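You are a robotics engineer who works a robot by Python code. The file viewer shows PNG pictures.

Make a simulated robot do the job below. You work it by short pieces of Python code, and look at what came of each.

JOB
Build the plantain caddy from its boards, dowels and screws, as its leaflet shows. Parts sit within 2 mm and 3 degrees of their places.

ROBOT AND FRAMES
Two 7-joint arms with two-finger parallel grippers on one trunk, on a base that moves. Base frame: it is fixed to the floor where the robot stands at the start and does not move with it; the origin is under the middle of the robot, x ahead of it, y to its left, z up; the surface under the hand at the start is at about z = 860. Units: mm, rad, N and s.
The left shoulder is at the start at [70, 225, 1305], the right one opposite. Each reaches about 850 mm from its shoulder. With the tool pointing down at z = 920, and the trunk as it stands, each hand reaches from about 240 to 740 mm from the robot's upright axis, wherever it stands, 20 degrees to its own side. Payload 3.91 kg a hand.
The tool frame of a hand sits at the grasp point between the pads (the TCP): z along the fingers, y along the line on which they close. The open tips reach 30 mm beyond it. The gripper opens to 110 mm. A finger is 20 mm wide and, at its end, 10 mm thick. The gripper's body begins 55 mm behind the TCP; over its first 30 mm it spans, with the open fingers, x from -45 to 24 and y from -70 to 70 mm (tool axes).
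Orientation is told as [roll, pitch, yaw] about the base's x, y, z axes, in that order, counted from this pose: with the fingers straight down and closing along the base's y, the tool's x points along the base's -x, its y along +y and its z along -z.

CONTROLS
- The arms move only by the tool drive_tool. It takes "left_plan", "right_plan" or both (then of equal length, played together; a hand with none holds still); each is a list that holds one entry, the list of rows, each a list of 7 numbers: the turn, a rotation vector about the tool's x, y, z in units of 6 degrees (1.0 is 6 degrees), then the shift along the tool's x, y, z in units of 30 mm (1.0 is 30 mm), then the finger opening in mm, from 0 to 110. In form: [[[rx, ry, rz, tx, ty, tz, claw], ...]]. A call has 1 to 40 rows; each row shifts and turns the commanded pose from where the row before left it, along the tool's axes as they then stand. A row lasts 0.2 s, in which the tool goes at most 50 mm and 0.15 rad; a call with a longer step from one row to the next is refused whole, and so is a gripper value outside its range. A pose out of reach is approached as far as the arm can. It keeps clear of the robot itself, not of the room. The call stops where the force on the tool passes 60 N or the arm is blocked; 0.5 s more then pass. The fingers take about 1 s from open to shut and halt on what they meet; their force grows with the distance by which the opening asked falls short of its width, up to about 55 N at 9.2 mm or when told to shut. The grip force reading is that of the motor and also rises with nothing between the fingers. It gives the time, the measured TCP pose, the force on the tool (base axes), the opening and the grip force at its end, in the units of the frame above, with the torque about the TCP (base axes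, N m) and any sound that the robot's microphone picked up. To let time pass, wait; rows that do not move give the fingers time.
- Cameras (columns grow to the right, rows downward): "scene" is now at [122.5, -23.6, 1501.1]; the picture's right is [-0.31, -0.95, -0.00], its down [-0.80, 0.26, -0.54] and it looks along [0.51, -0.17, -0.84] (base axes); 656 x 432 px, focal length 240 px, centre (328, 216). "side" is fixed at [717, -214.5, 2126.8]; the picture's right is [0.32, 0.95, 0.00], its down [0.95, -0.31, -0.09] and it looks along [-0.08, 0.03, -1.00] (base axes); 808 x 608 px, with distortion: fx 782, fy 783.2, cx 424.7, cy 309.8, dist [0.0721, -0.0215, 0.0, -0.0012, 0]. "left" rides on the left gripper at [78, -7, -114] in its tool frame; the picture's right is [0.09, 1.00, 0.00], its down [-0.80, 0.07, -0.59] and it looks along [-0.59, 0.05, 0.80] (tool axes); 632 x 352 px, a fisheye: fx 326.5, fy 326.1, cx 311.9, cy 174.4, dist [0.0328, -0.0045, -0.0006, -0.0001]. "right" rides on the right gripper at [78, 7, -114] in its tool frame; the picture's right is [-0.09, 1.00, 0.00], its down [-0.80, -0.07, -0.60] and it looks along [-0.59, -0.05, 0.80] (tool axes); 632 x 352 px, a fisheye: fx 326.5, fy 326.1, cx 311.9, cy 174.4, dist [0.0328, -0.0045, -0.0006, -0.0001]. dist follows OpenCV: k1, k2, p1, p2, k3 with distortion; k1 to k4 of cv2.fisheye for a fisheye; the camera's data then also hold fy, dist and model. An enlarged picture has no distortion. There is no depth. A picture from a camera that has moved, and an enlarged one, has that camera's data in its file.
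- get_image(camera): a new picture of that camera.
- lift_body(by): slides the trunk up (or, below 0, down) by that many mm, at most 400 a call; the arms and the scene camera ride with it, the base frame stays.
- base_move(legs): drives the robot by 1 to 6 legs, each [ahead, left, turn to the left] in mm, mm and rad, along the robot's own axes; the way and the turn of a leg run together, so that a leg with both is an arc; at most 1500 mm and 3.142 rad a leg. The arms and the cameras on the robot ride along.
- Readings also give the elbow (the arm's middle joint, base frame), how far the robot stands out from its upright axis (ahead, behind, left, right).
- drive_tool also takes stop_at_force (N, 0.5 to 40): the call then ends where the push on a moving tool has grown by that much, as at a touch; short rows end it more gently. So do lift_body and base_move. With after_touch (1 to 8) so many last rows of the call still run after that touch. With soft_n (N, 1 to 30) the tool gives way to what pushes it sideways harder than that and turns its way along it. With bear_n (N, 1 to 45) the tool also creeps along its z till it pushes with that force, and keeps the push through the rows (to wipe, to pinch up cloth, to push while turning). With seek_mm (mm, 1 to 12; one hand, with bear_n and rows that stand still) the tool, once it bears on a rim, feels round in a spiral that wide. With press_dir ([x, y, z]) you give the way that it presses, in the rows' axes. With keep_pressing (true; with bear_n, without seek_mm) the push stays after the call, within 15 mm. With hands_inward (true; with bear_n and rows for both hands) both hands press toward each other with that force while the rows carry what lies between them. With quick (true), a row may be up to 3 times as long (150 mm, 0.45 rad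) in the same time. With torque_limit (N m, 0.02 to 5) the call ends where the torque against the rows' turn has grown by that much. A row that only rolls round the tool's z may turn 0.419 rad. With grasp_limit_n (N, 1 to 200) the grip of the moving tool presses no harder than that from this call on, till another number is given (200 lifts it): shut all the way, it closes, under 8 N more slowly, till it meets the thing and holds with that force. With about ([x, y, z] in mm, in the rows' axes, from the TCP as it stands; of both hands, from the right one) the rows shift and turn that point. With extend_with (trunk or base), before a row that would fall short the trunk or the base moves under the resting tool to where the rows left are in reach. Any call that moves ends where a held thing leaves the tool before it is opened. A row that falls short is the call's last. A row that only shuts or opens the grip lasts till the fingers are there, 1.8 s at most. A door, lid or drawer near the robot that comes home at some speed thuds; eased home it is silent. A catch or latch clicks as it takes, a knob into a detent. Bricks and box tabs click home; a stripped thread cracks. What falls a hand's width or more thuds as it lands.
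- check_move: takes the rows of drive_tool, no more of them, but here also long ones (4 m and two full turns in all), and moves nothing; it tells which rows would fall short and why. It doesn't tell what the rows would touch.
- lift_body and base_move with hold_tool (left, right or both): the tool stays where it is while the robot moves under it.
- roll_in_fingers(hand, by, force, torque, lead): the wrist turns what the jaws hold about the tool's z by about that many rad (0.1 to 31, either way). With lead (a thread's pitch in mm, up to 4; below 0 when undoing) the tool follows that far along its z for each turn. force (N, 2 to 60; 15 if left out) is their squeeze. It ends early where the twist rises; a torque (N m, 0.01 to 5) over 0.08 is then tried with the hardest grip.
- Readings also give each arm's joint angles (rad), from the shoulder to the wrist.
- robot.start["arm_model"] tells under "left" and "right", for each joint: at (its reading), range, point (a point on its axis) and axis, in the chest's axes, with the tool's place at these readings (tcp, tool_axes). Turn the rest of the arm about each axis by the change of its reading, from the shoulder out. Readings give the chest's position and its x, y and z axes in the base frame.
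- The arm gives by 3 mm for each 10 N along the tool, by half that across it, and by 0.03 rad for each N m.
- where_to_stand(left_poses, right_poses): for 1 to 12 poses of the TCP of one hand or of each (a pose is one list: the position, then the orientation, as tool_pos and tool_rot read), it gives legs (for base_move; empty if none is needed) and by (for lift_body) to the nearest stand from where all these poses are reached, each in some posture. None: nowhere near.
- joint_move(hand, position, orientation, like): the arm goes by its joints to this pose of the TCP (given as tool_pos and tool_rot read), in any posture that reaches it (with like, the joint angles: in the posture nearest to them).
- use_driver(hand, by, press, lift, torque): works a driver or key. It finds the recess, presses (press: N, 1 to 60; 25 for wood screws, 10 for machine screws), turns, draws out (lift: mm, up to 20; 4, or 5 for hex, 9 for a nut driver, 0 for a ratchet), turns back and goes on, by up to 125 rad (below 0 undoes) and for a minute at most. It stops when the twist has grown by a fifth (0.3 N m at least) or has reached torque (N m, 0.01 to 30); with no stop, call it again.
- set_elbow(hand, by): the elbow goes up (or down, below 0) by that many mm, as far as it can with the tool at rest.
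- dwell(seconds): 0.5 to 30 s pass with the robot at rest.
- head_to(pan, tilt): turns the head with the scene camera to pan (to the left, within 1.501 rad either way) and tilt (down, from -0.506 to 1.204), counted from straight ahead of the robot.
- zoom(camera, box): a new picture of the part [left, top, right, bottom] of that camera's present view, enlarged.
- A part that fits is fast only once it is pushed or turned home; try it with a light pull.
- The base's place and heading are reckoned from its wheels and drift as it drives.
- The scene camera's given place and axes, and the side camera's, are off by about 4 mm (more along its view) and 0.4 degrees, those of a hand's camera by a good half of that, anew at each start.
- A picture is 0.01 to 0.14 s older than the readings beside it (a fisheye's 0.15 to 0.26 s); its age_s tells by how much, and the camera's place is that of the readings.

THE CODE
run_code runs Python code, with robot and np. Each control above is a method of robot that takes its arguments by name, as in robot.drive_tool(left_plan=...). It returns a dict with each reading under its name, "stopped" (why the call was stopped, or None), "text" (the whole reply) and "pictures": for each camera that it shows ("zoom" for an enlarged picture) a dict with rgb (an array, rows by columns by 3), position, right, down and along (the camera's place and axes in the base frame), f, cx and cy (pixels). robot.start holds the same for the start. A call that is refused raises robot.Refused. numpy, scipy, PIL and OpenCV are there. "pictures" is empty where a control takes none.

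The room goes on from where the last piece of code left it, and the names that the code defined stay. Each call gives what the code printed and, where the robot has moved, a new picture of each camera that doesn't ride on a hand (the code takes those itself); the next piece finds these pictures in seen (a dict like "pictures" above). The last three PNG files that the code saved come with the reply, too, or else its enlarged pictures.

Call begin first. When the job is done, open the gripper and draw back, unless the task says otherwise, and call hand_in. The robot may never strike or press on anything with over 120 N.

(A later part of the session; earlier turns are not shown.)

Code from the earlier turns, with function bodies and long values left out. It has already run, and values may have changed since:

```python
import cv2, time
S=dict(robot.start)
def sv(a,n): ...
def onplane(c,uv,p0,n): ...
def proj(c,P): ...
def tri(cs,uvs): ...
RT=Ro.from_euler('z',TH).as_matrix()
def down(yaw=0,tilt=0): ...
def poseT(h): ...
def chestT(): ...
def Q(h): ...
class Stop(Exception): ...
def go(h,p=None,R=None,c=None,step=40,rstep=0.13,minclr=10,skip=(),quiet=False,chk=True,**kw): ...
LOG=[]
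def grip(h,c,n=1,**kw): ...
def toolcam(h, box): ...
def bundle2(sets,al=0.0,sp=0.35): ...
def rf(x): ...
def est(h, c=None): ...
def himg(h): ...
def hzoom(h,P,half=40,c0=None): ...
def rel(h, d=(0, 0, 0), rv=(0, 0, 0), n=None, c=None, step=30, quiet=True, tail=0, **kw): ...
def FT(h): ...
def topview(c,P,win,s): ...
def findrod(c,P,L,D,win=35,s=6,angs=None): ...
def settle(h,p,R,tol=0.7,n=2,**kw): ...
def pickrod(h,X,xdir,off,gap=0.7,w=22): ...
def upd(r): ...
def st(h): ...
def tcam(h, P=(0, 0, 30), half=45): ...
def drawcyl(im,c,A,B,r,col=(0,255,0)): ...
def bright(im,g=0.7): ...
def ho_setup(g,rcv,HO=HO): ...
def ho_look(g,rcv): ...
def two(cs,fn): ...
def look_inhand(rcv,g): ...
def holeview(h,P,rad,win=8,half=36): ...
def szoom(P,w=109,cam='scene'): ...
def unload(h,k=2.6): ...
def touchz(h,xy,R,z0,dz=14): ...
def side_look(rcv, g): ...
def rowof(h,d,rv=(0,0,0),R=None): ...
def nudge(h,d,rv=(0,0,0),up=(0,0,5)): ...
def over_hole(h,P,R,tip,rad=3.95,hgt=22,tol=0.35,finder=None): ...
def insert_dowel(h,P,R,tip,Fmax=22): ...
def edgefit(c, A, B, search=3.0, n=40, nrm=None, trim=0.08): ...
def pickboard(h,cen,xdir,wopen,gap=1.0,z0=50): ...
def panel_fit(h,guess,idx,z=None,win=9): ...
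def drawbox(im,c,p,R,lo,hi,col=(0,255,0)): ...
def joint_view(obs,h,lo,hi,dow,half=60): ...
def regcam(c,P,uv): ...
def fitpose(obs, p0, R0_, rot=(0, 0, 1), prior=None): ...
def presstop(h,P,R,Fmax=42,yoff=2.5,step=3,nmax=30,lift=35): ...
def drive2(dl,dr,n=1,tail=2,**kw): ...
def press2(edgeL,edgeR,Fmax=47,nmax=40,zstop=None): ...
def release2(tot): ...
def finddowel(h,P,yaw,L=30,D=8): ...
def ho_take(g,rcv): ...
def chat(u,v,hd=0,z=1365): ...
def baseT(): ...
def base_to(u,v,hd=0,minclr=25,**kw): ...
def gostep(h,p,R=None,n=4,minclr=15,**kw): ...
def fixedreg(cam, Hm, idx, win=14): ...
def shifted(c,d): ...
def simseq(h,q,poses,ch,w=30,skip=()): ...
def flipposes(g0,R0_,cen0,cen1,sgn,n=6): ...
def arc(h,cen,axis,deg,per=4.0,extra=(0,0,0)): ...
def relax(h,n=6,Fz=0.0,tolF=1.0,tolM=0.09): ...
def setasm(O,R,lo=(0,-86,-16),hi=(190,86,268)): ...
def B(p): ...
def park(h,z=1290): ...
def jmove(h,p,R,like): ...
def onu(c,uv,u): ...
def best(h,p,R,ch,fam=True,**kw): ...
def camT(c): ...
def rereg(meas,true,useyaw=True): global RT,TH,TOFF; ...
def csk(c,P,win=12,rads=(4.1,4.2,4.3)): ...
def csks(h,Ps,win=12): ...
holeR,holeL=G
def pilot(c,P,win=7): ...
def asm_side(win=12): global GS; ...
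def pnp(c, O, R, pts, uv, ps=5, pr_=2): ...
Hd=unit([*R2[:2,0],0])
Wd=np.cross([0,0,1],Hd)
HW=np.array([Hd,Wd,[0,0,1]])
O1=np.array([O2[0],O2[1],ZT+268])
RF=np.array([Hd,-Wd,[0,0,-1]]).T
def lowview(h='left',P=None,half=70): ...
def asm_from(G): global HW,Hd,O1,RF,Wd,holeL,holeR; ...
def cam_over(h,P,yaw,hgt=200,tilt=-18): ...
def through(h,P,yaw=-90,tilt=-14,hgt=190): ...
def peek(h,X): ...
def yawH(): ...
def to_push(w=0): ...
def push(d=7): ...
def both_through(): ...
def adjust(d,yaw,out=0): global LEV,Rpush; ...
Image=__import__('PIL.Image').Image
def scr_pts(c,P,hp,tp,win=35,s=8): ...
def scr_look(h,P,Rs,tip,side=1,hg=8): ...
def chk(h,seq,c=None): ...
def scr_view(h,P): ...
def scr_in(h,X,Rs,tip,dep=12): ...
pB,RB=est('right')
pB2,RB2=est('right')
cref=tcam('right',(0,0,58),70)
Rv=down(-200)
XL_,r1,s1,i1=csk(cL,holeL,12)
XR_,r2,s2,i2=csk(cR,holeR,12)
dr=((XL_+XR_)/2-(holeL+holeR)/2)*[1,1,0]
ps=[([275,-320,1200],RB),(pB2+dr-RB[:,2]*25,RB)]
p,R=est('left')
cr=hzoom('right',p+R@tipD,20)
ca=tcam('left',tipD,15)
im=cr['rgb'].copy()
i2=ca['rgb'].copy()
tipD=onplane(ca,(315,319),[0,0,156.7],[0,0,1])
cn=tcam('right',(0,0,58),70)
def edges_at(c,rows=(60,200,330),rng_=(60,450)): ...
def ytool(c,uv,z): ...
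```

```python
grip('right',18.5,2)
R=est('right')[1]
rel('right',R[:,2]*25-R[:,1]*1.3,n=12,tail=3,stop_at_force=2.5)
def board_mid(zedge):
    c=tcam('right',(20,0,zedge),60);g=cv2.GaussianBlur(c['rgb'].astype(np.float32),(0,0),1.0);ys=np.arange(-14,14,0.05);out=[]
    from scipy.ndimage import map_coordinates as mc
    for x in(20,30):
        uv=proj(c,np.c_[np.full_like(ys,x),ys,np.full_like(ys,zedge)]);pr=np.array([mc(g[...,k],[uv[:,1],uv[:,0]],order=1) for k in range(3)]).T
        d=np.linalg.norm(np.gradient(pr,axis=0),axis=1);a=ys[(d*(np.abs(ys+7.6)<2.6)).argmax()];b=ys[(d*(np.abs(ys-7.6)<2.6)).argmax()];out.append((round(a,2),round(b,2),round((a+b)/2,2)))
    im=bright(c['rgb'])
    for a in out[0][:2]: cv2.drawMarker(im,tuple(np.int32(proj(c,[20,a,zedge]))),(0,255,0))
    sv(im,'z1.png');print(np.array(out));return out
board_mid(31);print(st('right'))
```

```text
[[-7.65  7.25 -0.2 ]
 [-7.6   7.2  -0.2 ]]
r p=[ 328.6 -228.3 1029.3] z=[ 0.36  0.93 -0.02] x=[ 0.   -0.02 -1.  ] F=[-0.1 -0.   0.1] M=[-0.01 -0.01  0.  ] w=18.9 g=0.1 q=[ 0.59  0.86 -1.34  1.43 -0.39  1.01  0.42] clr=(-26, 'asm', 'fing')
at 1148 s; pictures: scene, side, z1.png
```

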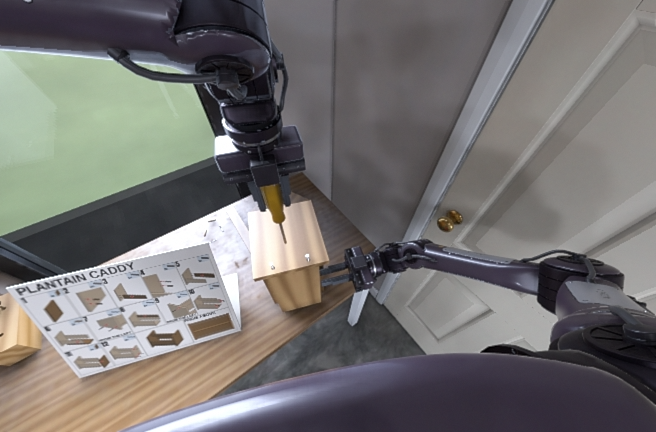

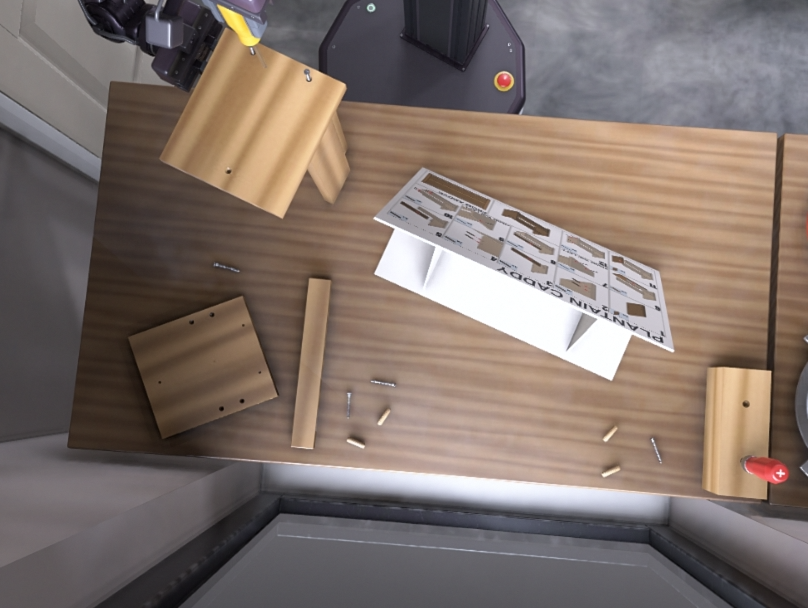

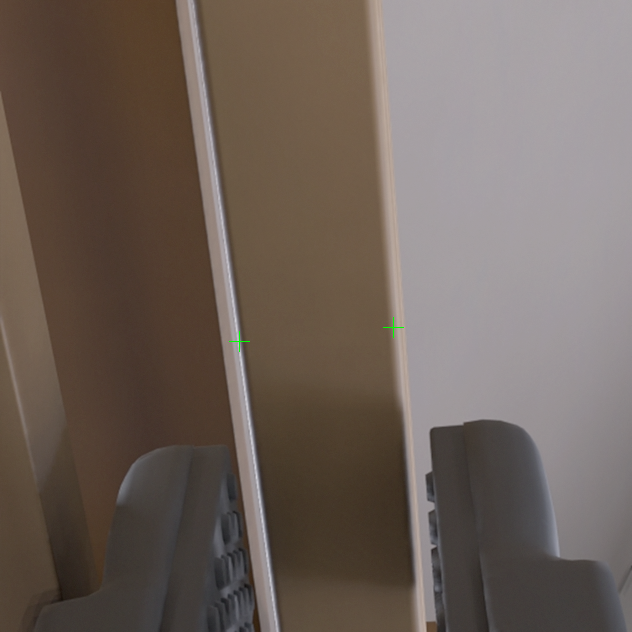

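```python
def panel_chk():
    c=hzoom('left',holeL,15);X=csk(c,holeL,10)[0];c=hzoom('left',holeR,15);Y=csk(c,holeR,10)[0];return X[:2],Y[:2]
print(panel_chk())
R=est('right')[1]
r=rel('right',R[:,2]*26+R[:,1]*0.2,n=20,tail=3,stop_at_force=2.0);print(st('right'));board_mid(5);print(panel_chk())
```

```text
(array([ 374.86, -103.2 ]), array([ 346.32, -178.53]))
r p=[ 339.  -204.2 1029.2] z=[ 0.36  0.93 -0.02] x=[ 0.   -0.02 -1.  ] F=[ 0.3 -0.2 -0. ] M=[-0.01  0.01 -0.06] w=18.9 g=0.1 q=[ 0.58  0.82 -1.33  1.44 -0.38  0.95  0.43] clr=(-47, 'asm', 'fing')
[[-7.4   9.75  1.18]
 [-7.4   7.65  0.13]]
(array([ 374.78, -103.11]), array([ 346.32, -178.45]))
at 1153 s; pictures: scene, side, z1.png
```

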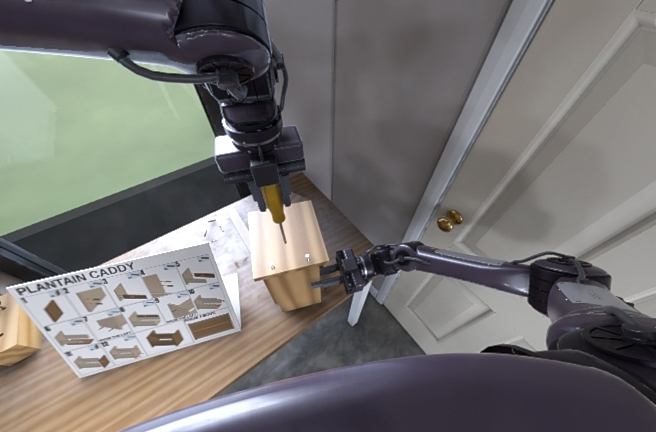

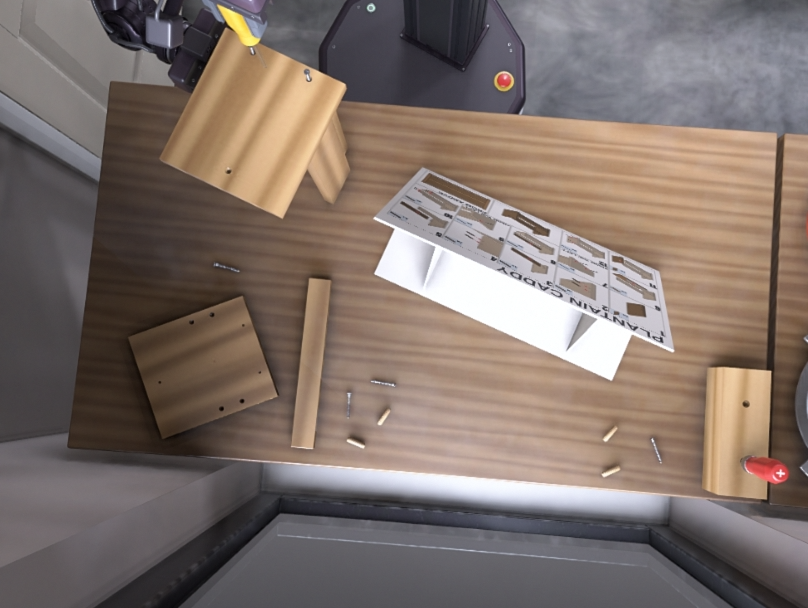

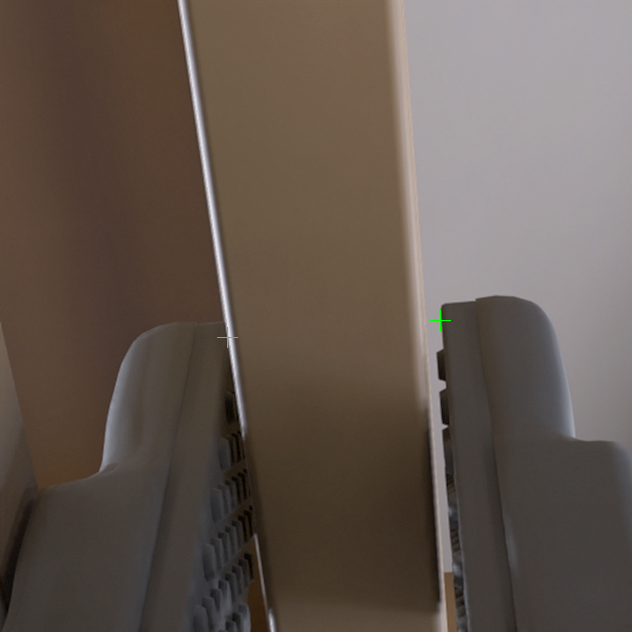

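```python
grip('right',0,3);print(st('right'));print(panel_chk())
def headfind(c,P,win=8):
    s=14;im,m,toW,toI=topview(c,P,win,s);g=cv2.GaussianBlur(np.log(im.astype(np.float32).mean(2)+15),(0,0),1.0)
    n=int(3.6*s);yy,xx=np.mgrid[-n:n+1,-n:n+1]/s;best=(-9,)
    for a in np.arange(0,90,7.5):
        ca_,sa=np.cos(np.deg2rad(a)),np.sin(np.deg2rad(a));x=xx*ca_+yy*sa;y=-xx*sa+yy*ca_
        cr=((np.abs(x)<0.3)&(np.abs(y)<2.0))|((np.abs(y)<0.3)&(np.abs(x)<2.0));bg=(np.hypot(xx,yy)<3.2)&(np.abs(x)>0.7)&(np.abs(y)>0.7)
        sc=cv2.filter2D(g,-1,(bg/bg.sum()-cr/cr.sum()).astype(np.float32),borderType=cv2.BORDER_REPLICATE)
        if sc.max()>best[0]: v,u=np.unravel_index(sc.argmax(),sc.shape);best=(float(sc.max()),u,v,a)
    im=im.copy();cv2.circle(im,(int(best[1]),int(best[2])),int(3.75*s),(0,255,0),1,cv2.LINE_AA);return toW(best[1:3]),best[0],im
ims=[];HD={}
for nm,P in(('L',holeL),('R',holeR)):
    c=hzoom('left',P+[0,0,22.5],15);X,sc,im=headfind(c,P+[0,0,22.5]);Y=csk(c,P,10)[0];HD[nm]=X;ims.append(im);print(nm,X,sc,'lean',(X-Y)@HW.T)
sv(np.hstack(ims),'z1.png')
print(S["left joints allow a turn about the tool's z of"])
```

```text
r p=[ 338.1 -204.3 1027.1] z=[ 0.36  0.93 -0.02] x=[ 0.   -0.02 -1.  ] F=[-0.2  0.3 -0. ] M=[-0.36  0.23  0.07] w=15.6 g=55.0 q=[ 0.58  0.81 -1.34  1.44 -0.39  0.96  0.43] clr=(-47, 'asm', 'fing')
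(array([ 375.19, -103.28]), array([ 346.57, -178.53]))
L [ 379.6  -108.71 1166.6 ] 0.8009962439537048 lean [ 6.04 -3.52 22.5 ]
R [ 355.24 -179.47 1166.6 ] 0.6252687573432922 lean [ 8.44  2.18 22.5 ]
[3.491, -2.967]
at 1154 s; pictures: scene, side, z1.png
```

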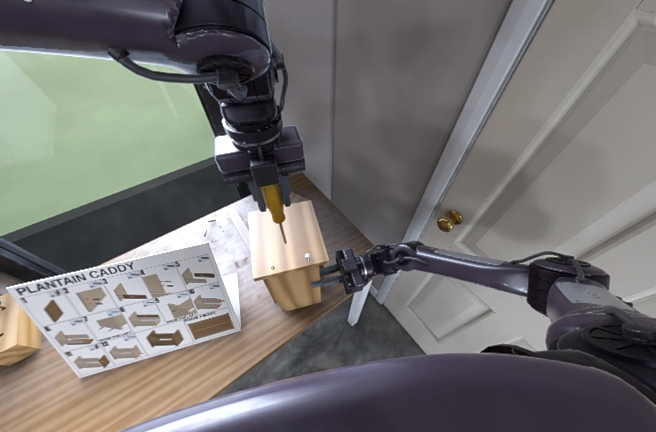

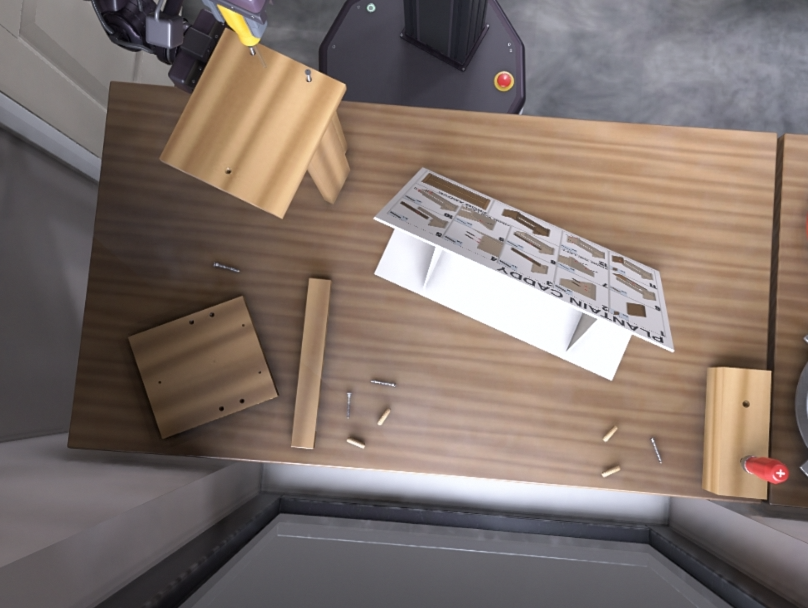

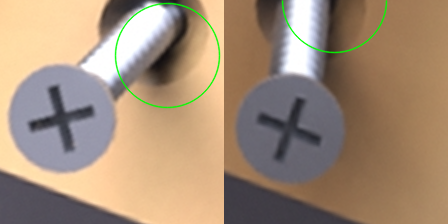

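```python
relax('right');print(st('right'));print(panel_chk())
def headfind(c,P,win=9):
    s=14;im,m,toW,toI=topview(c,P,win,s);g=cv2.GaussianBlur(np.log(im.astype(np.float32).mean(2)+15),(0,0),1.0)
    n=int(3.6*s);yy,xx=np.mgrid[-n:n+1,-n:n+1]/s;best=(-9,)
    for a in np.arange(0,90,7.5):
        A=[];Bg=[]
        for k in range(4):
            t=np.deg2rad(a+90*k);x=xx*np.cos(t)+yy*np.sin(t);y=-xx*np.sin(t)+yy*np.cos(t)
            cr=(np.abs(y)<0.25)&(x>0.3)&(x<1.9);bg=(np.hypot(xx,yy)<3.0)&(x>0.8)&(y>0.8)
            A.append(cv2.filter2D(g,-1,(cr/cr.sum()).astype(np.float32),borderType=cv2.BORDER_REPLICATE));Bg.append(cv2.filter2D(g,-1,(bg/bg.sum()).astype(np.float32),borderType=cv2.BORDER_REPLICATE))
        sc=np.min(Bg,0)-np.max(A,0)+0.3*(np.mean(Bg,0)-np.mean(A,0))
        if sc.max()>best[0]: v,u=np.unravel_index(sc.argmax(),sc.shape);best=(float(sc.max()),u,v,a)
    im=im.copy();cv2.circle(im,(int(best[1]),int(best[2])),int(3.75*s),(0,255,0),1,cv2.LINE_AA);return toW(best[1:3]),best[0],im
ims=[];HD={}
for nm,P in(('L',holeL),('R',holeR)):
    c=hzoom('left',P+[0,0,22.5],15);X,sc,im=headfind(c,P+[0,0,22.5]);Y=csk(c,P,10)[0];HD[nm]=X;ims.append(im);print(nm,X,sc,'lean',(X-Y)@HW.T)
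sv(np.hstack(ims),'z1.png')
```

```text
relaxed [-0.4  -0.11  0.1 ] [-0.02 -0.06  0.05]
r p=[ 337.9 -204.  1027.3] z=[ 0.36  0.93 -0.02] x=[-0.   -0.02 -1.  ] F=[-0.4 -0.1  0.1] M=[-0.02 -0.06  0.05] w=15.6 g=55.5 q=[ 0.58  0.81 -1.33  1.44 -0.39  0.95  0.43] clr=(-47, 'asm', 'fing')
(array([ 375.19, -103.11]), array([ 346.57, -178.45]))
L [ 374.74 -100.92 1166.6 ] 0.9258117079734802 lean [-1.28  1.86 22.5 ]
R [ 346.1  -176.18 1166.6 ] 0.6658459901809692 lean [-1.25  1.95 22.5 ]
at 1157 s; pictures: scene, side, z1.png
```

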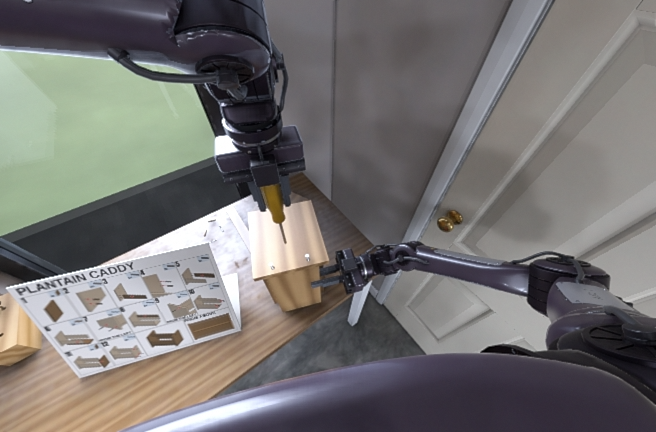

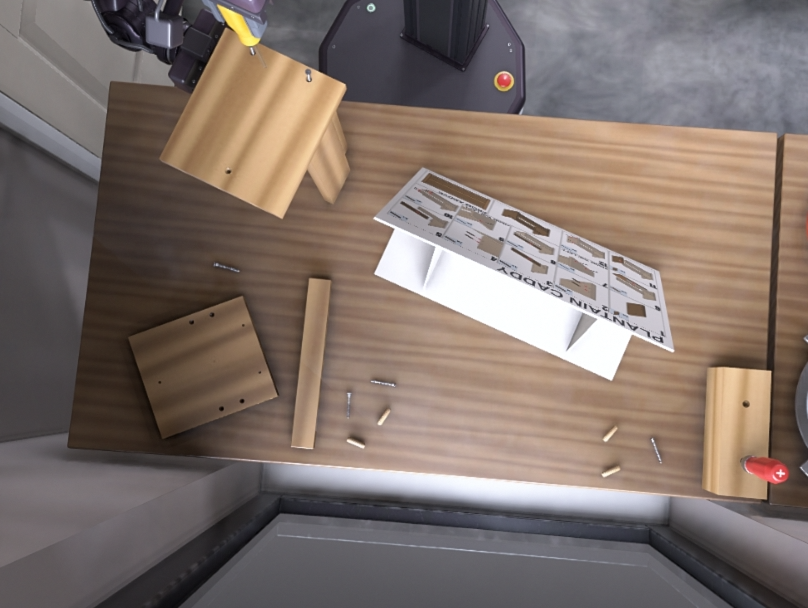

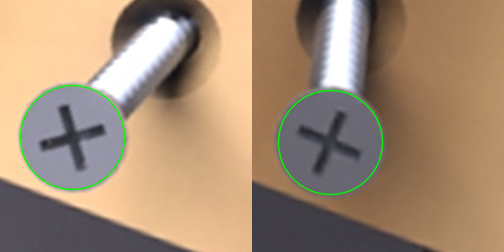

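```python
def tipW(): p,R=est('left');return p+R@tipD
def aim(Ph,hg=6,R=None):
    R=Rv if R is None else R;Ph=np.array(Ph,float)
    # look from 12 mm aside, then go over
    tgt=Ph+[0,0,hg+2]+R[:,1]*11
    if np.linalg.norm((tipW()-tgt)[:2])>6: go('left',tgt+[0,0,8]-R@tipD,R,quiet=True)
    settle('left',tgt-R@tipD,R)
    c=hzoom('left',Ph,15);X,sc,im=headfind(c,Ph);p,Re=c['tool'];d=X+[0,0,hg]-(p+Re@tipD);print('head',X,round(sc,2),'move',d)
    if sc<0.3: sv(im,'z1.png');raise Stop('head not found')
    rel('left',d,n=3,tail=3);return X
def aimview(X):
    c=hzoom('left',X,12);p,Re=c['tool'];T=p+Re@tipD;im=c['rgb'].copy()
    cv2.drawMarker(im,tuple(np.int32(proj(c,[T[0],T[1],X[2]]))),(255,0,0),cv2.MARKER_CROSS,16);an=np.linspace(0,6.3,40)
    cv2.polylines(im,[np.int32(proj(c,np.c_[T[0]+3.75*np.cos(an),T[1]+3.75*np.sin(an),np.full(40,X[2])]))],True,(0,255,0))
    cs=szoom(X,30);sv(np.hstack([im,cv2.resize(bright(cs['rgb']),(960,632))]),'z1.png');print('tip-head',T-X)
Xh_=aim(HD['R']);aimview(Xh_)
```

```text
head [ 346.31 -177.04 1166.6 ] 0.67 move [ 3.68  9.84 -1.76]
tip-head [ 1.03 -0.16  5.41]
at 1161 s; pictures: scene, side, z1.png
```

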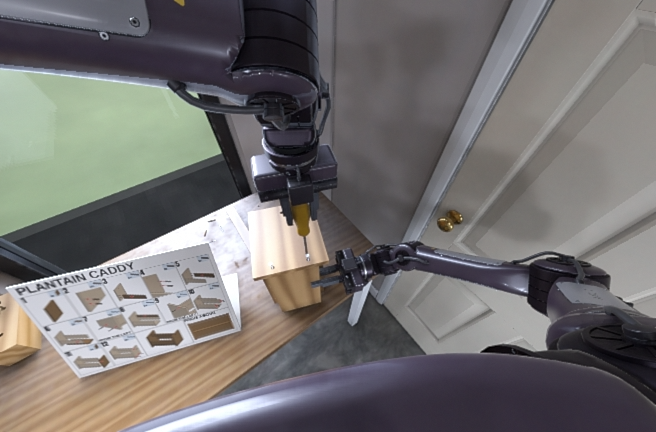

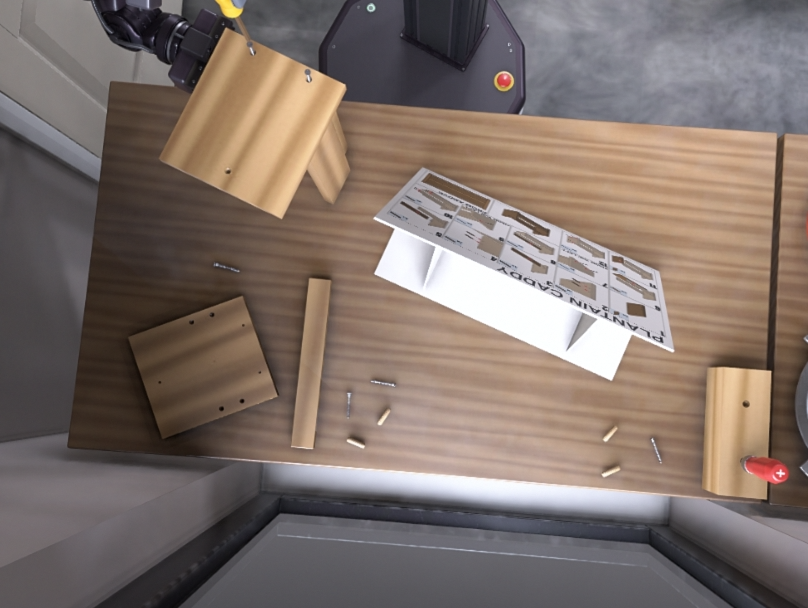

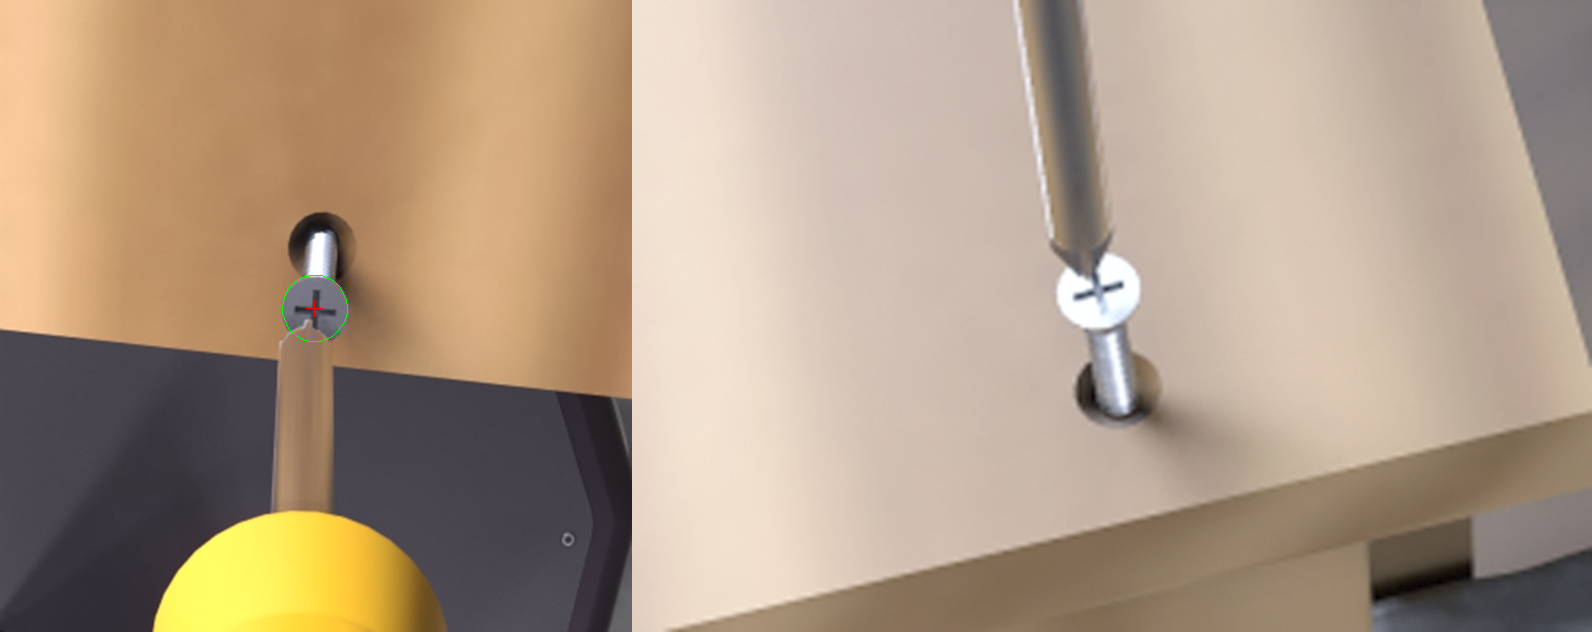

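```python
def drv(by,press=25,torque=2.0,lift=4):
    r=robot.use_driver(hand='left',by=by,press=press,lift=lift,torque=torque);upd(r);print(st('left'));print(st('right'));print('tip',tipW());return r
r=drv(18)
cs=szoom(holeR+[0,0,15],40);sv(bright(cs['rgb']),'z1.png')
```

```text
>> turned: 16.546
l p=[ 346.2 -175.8 1322.2] z=[-0.  0. -1.] x=[-0.99  0.15  0.  ] F=[0.1 0.3 0. ] M=[-0.03  0.01 -0.05] w=30.7 g=55.1 q=[ 2.8  -0.05 -2.35  1.94 -0.35  0.9  -2.36] clr=(123, 'asm', 'fing')
r p=[ 338.2 -203.9 1027.4] z=[ 0.36  0.93 -0.02] x=[-0.   -0.02 -1.  ] F=[-0.6 -0.2  0.4] M=[-0.1  -0.03  0.  ] w=15.6 g=55.1 q=[ 0.58  0.81 -1.33  1.44 -0.39  0.95  0.43] clr=(-48, 'asm', 'fing')
tip [ 346.96 -173.02 1164.75]
at 1223 s; pictures: scene, side, z1.png
```

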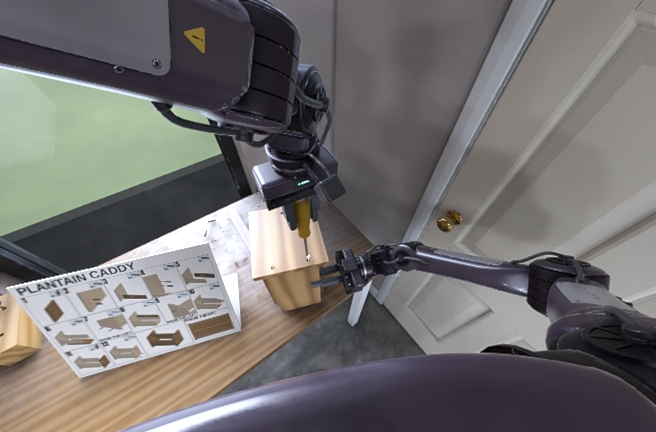

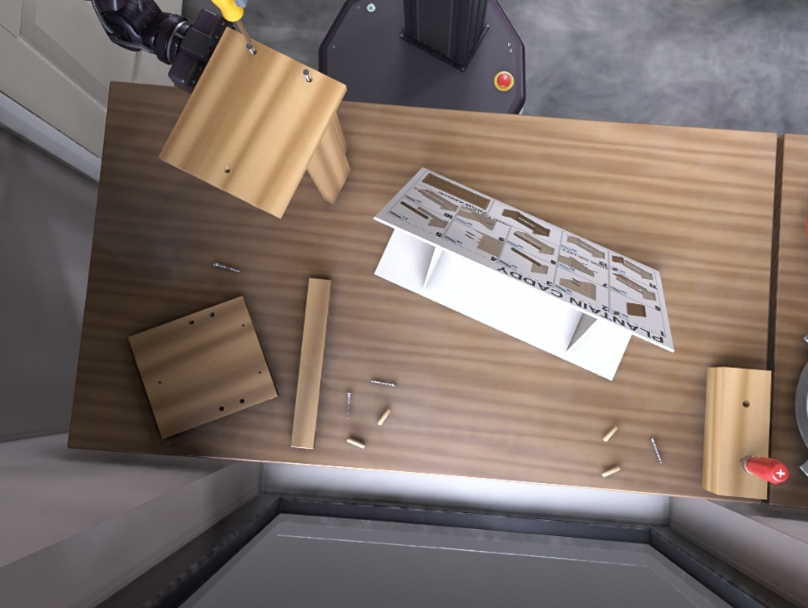

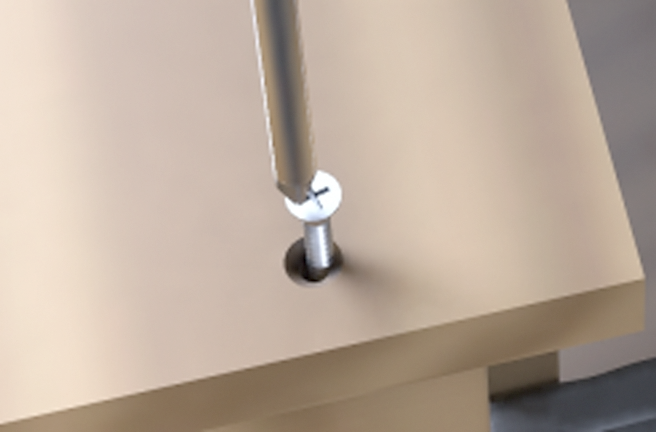

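```python
import time; print(LOG[-1])
rel('left',[0,0,10],n=2);rel('left',30*Wd,n=2,tail=2)
def headtri(P,zg):
    P=np.array([P[0],P[1],zg]);c=hzoom('left',P,15);X,s1,i1=headfind(c,P)
    cs=szoom(P,30);X2,s2,i2=headfind(cs,P)
    Ph=np.array([P[0],P[1],1144.1]);Y=csk(c,Ph,8)[0];Y2=csk(cs,Ph,8)[0]
    cs2=dict(cs);cs2['position']=cs['position']+(Y-Y2)
    Z,e=tri([c,cs2],[proj(c,X),proj(cs,X2)]);print('head',Z,e,'rel hole',(Z-Y)@HW.T,round(s1,2),round(s2,2),'hole',Y,Y-Y2)
    sv(np.hstack([cv2.resize(c['rgb'],(432,432)),bright(cs['rgb']),cv2.resize(np.vstack([i1,i2]),(216,432))]),'z1.png');return Z,Y
headtri(holeR,1164)
```

```text
clock: 1223.3
left_tool_pos: [243.3, -285.2, 1322.2]
left_tool_rot: [0.004, 0.002, -0.539]
left_force: [0.2, 0.2, 0.0]
left_moment: [-0.02, 0.02, -0.05]
left_gripper_width: 30.7
left_grasp_force: 55.1
left_joint angles: [2.798, -0.047, -2.346, 1.936, -0.347, 0.902, -2.36]
left_elbow: [265.4, 16.1, 1711.6]
right_tool_pos: [225.2, -308.1, 1027.4]
right_tool_rot: [-0.31, -1.548, 1.118]
right_force: [-0.6, 0.0, 0.4]
right_moment: [-0.1, 0.01, 0.0]
right_gripper_width: 15.6
right_grasp_force: 55.1
right_joint angles: [0.581, 0.813, -1.335, 1.438, -0.387, 0.951, 0.428]
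right_elbow: [-186.3, -420.1, 1253.7]
trunk travel left (down, up): [-928.0, 12.0]
robot x, y, heading: [-2.3, 17.8, -0.819]
stands out: [458.0, 265.0, 287.0, 505.0]
chest position: [-2.4, 11.2, 1433.8]
chest axes: [[0.6798, -0.7334, -0.0035], [0.7334, 0.6798, 0.0014], [0.0014, -0.0035, 1.0]]
head pan, tilt: [-0.199, 0.902]
turned: 16.546
head [ 340.6  -172.7  1179.24] [1.47 1.47] rel hole [-8.85  1.1  35.14] 0.93 0.61 hole [ 348.49 -176.86 1144.1 ] [-1.5  1.   0. ]
at 1225 s; pictures: scene, side, z1.png
```

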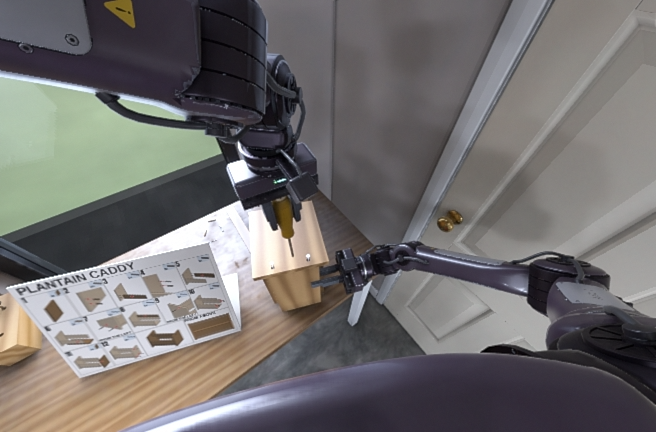

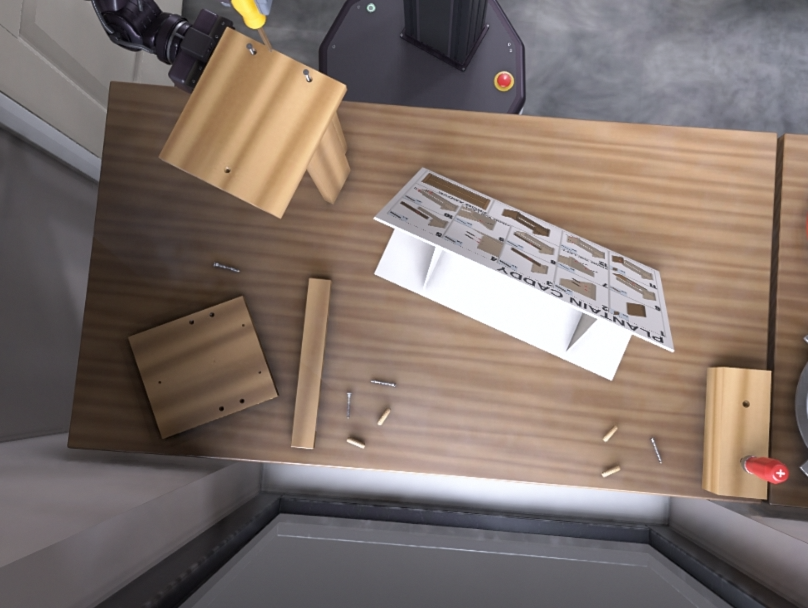

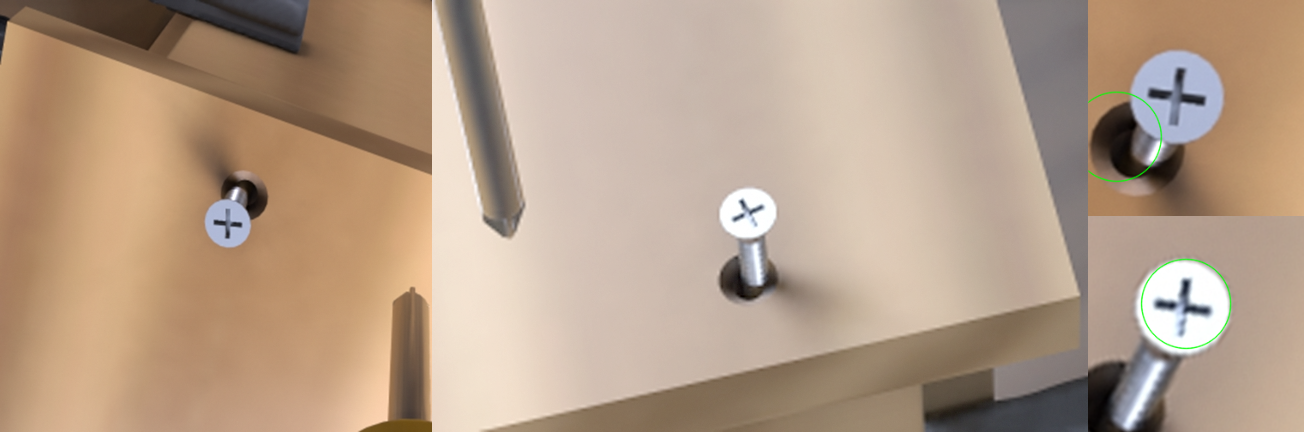

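```python
def to_yaw(yw,q7=0.0):
    # turn about the vertical to down(yw), by the way that brings joint 7 nearest q7
    p,R=poseT('left');cur=np.rad2deg(np.arctan2(-R[1,0],-R[0,0]));q=Q('left')[6]
    d=min([(yw-cur+180)%360-180+k for k in(-360,0,360)],key=lambda d:abs(q+np.deg2rad(d)-q7))
    n=int(np.ceil(abs(d)/80))
    for k in range(1,n+1): go('left',p,down(cur+d*k/n),quiet=True,rstep=0.14)
to_yaw(-200);print(st('left'))
def headfind(c,P,win=9):
    s=14;im,m,toW,toI=topview(c,P,win,s);f=im.astype(np.float32)+15
    g=cv2.GaussianBlur(np.log(f[...,2])+0.7*np.log(f[...,2]/f[...,0]),(0,0),1.0)
    n=int(4.6*s);yy,xx=np.mgrid[-n:n+1,-n:n+1]/s;rr=np.hypot(xx,yy);an=np.arctan2(yy,xx);D=[]
    for k in range(12):
        sec=np.abs((an-k*np.pi/6+np.pi)%(2*np.pi)-np.pi)<np.pi/12;a=sec&(rr>2.9)&(rr<3.55);b=sec&(rr>3.95)&(rr<4.6)
        D.append(np.clip(cv2.filter2D(g,-1,(a/a.sum()-b/b.sum()).astype(np.float32),borderType=cv2.BORDER_REPLICATE),-1,1.0))
    D=np.sort(D,0);sc=D[2:].mean(0)+D[2:5].mean(0);v,u=np.unravel_index(sc.argmax(),sc.shape)
    im=im.copy();cv2.circle(im,(int(u),int(v)),int(3.75*s),(0,255,0),1,cv2.LINE_AA);return toW((u,v)),float(sc.max()),im
headtri(holeR,1164);print(panel_chk())
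```

```text
l p=[ 356.8 -149.2 1330.1] z=[-0.    0.01 -1.  ] x=[ 0.94 -0.35 -0.  ] F=[-0.1 -0.   0.4] M=[ 0.01  0.   -0.01] w=30.7 g=54.5 q=[ 2.39  0.26 -1.89  1.91 -1.2   0.71  0.17] clr=(133, 'asm', 'fing')
head [ 347.65 -178.21 1160.93] [0.09 0.09] rel hole [ 1.   -1.24 16.83] 1.4 1.28 hole [ 347.16 -176.7  1144.1 ] [-2.42  1.    0.  ]
(array([ 376.86, -102.2 ]), array([ 347.16, -176.7 ]))
at 1231 s; pictures: scene, side, z1.png
```

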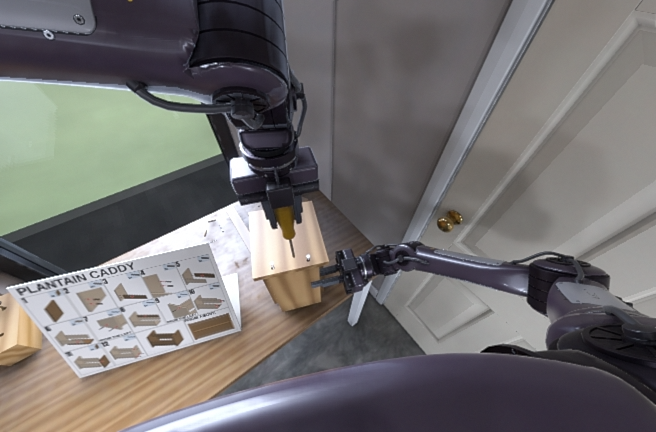

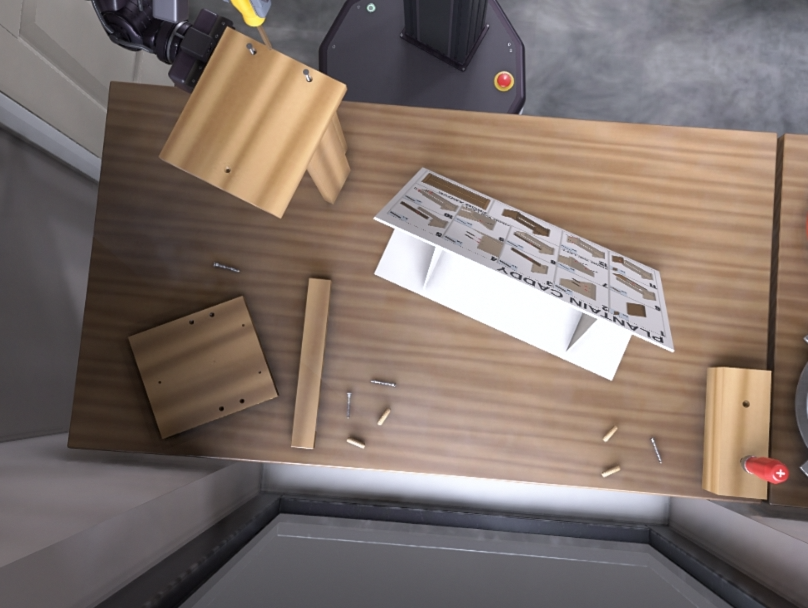

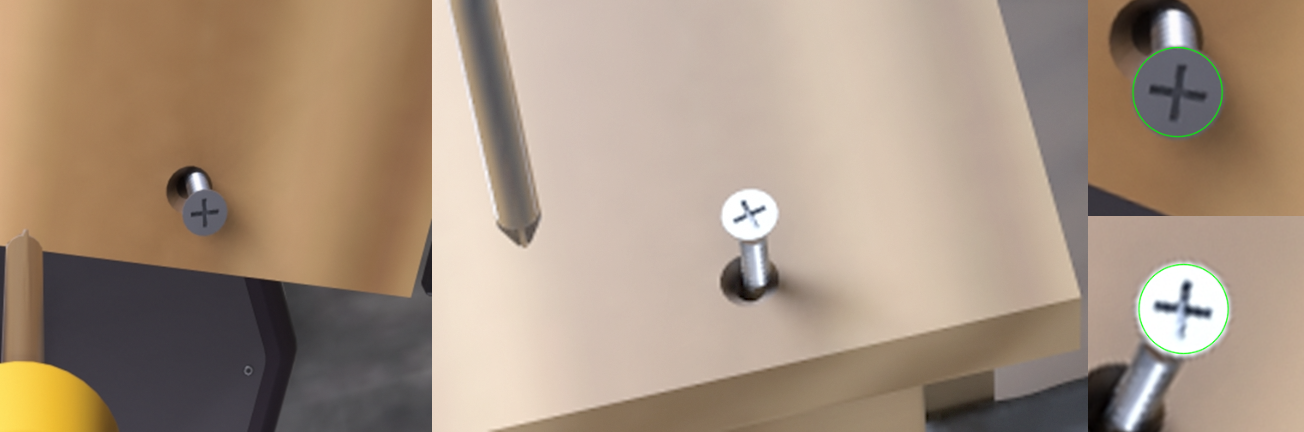

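```python
rel('left',22*Wd,n=2,tail=2)
ZL,YL=headtri(holeL,1166.6);print(asm_side())
```

```text
head [ 375.87 -104.58 1166.24] [0. 0.] rel hole [ 0.24 -1.3  22.14] 0.74 0.37 hole [ 376.11 -103.28 1144.1 ] [-3.5   0.17  0.  ]
(array([ 346.61, -131.1 ]), np.float64(-22.18))
at 1232 s; pictures: scene, side, z1.png
```

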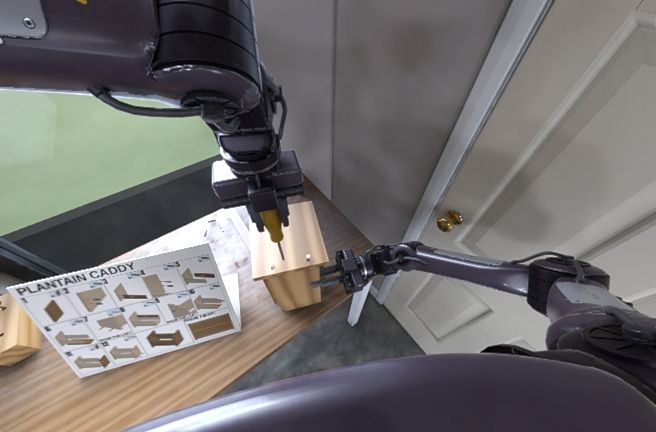

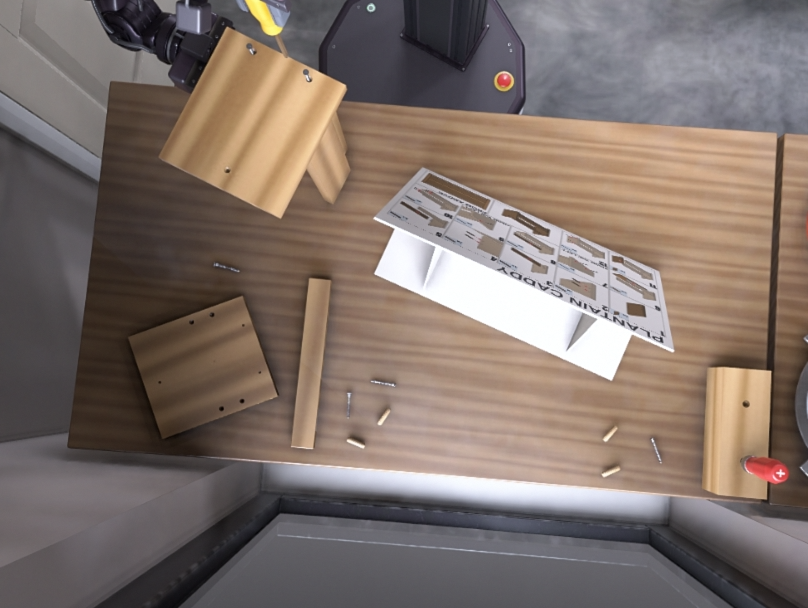

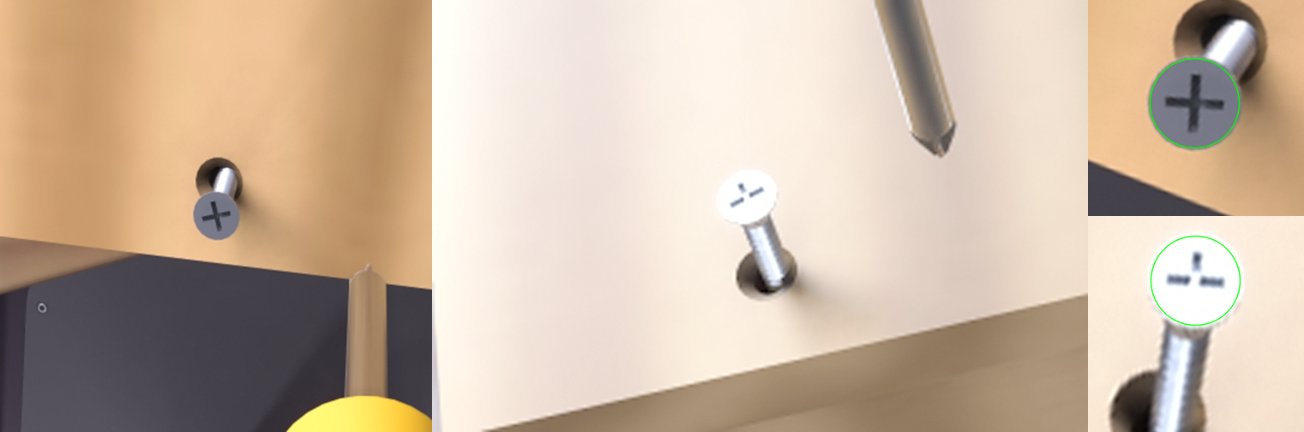

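```python
def offs(zL=None,zR=None,tri_=False):
    out={};ims=[];c0=himg('left')
    for nm,P,zh in(('L',holeL,zL),('R',holeR,zR)):
        Ph=np.array([P[0],P[1],1144.1]);c=hzoom('left',Ph+[0,0,zh/2],15,c0);X,s1,i1=headfind(c,Ph+[0,0,zh]);Y,_,_,i2=csk(c,Ph,8)
        out[nm]=(X,Y);print(nm,'off',np.round(((X-Y)@HW.T)[:2],2),'hole',Y[:2],round(s1,2));ims+=[cv2.resize(i1,(250,250)),cv2.resize(i2,(250,250))]
    sv(np.hstack(ims),'z1.png');return out
rel('left',-12*Wd,n=2,tail=2)
offs(22.2,16.8)
rel('right',1.0*Wd-0.4*Hd,n=4,tail=3);print(st('right'))
o=offs(22.2,16.8)
```

```text
L off [ 0.31 -1.26] hole [ 376.61 -103.28] 0.7
R off [ 0.94 -1.25] hole [ 346.66 -178.11] 1.27
r p=[ 339.2 -203.4 1026.6] z=[ 0.36  0.93 -0.02] x=[ 0.   -0.02 -1.  ] F=[-0.2 -0.6  0. ] M=[-0.53  0.1  -0.02] w=15.6 g=54.6 q=[ 0.58  0.81 -1.33  1.44 -0.38  0.95  0.43] clr=(-47, 'asm', 'fing')
L off [ 0.3 -1.3] hole [ 375.78 -103.53] 0.72
R off [ 0.84 -1.25] hole [ 345.82 -178.36] 1.27
at 1235 s; pictures: scene, side, z1.png
```

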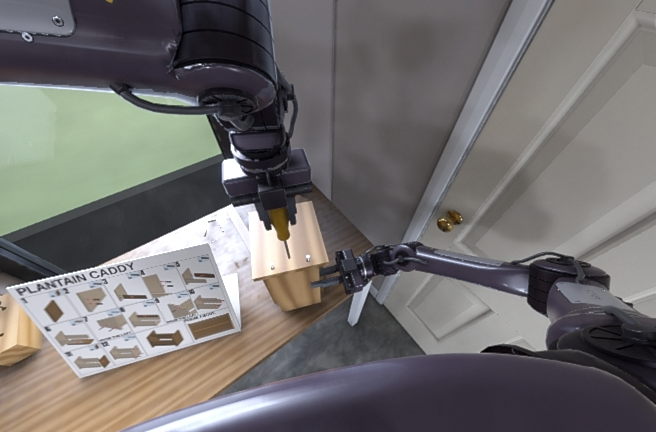

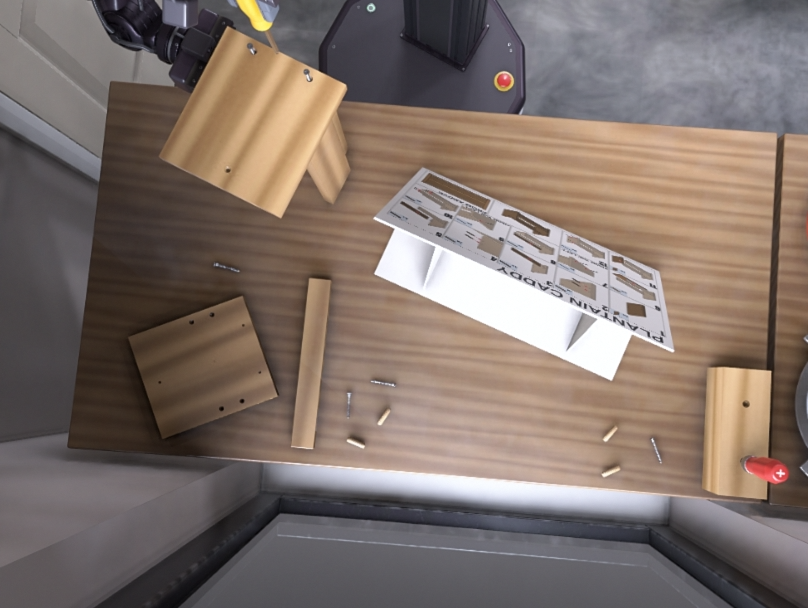

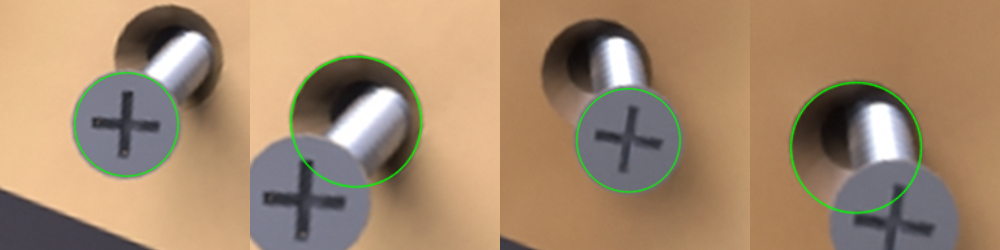

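```python
relax('right');o=offs(22.2,16.8)
for k in range(2):
    rel('right',1.2*Wd,n=2,tail=3);print(FT('right')@HW.T,np.array(S['right_moment'])@RT@HW.T)
    o=offs(22.2,16.8)
```

```text
relaxed [-0.61 -0.32 -0.13] [-0.06 -0.03  0.04]
L off [-0.5  -0.13] hole [ 376.11 -103.2 ] 0.66
R off [ 0.81 -0.19] hole [ 345.91 -177.86] 1.38
[-0.07 -0.97  0.11] [ 0.11  0.02 -0.01]
L off [-0.63  0.41] hole [ 376.11 -103.03] 0.64
R off [0.71 0.27] hole [ 345.91 -177.61] 1.43
[-0.48 -1.49  0.06] [-0.05 -0.1  -0.01]
L off [-0.53  1.24] hole [ 375.94 -102.7 ] 0.66
R off [0.99 1.33] hole [ 345.49 -177.36] 1.53
at 1240 s; pictures: scene, side, z1.png
```

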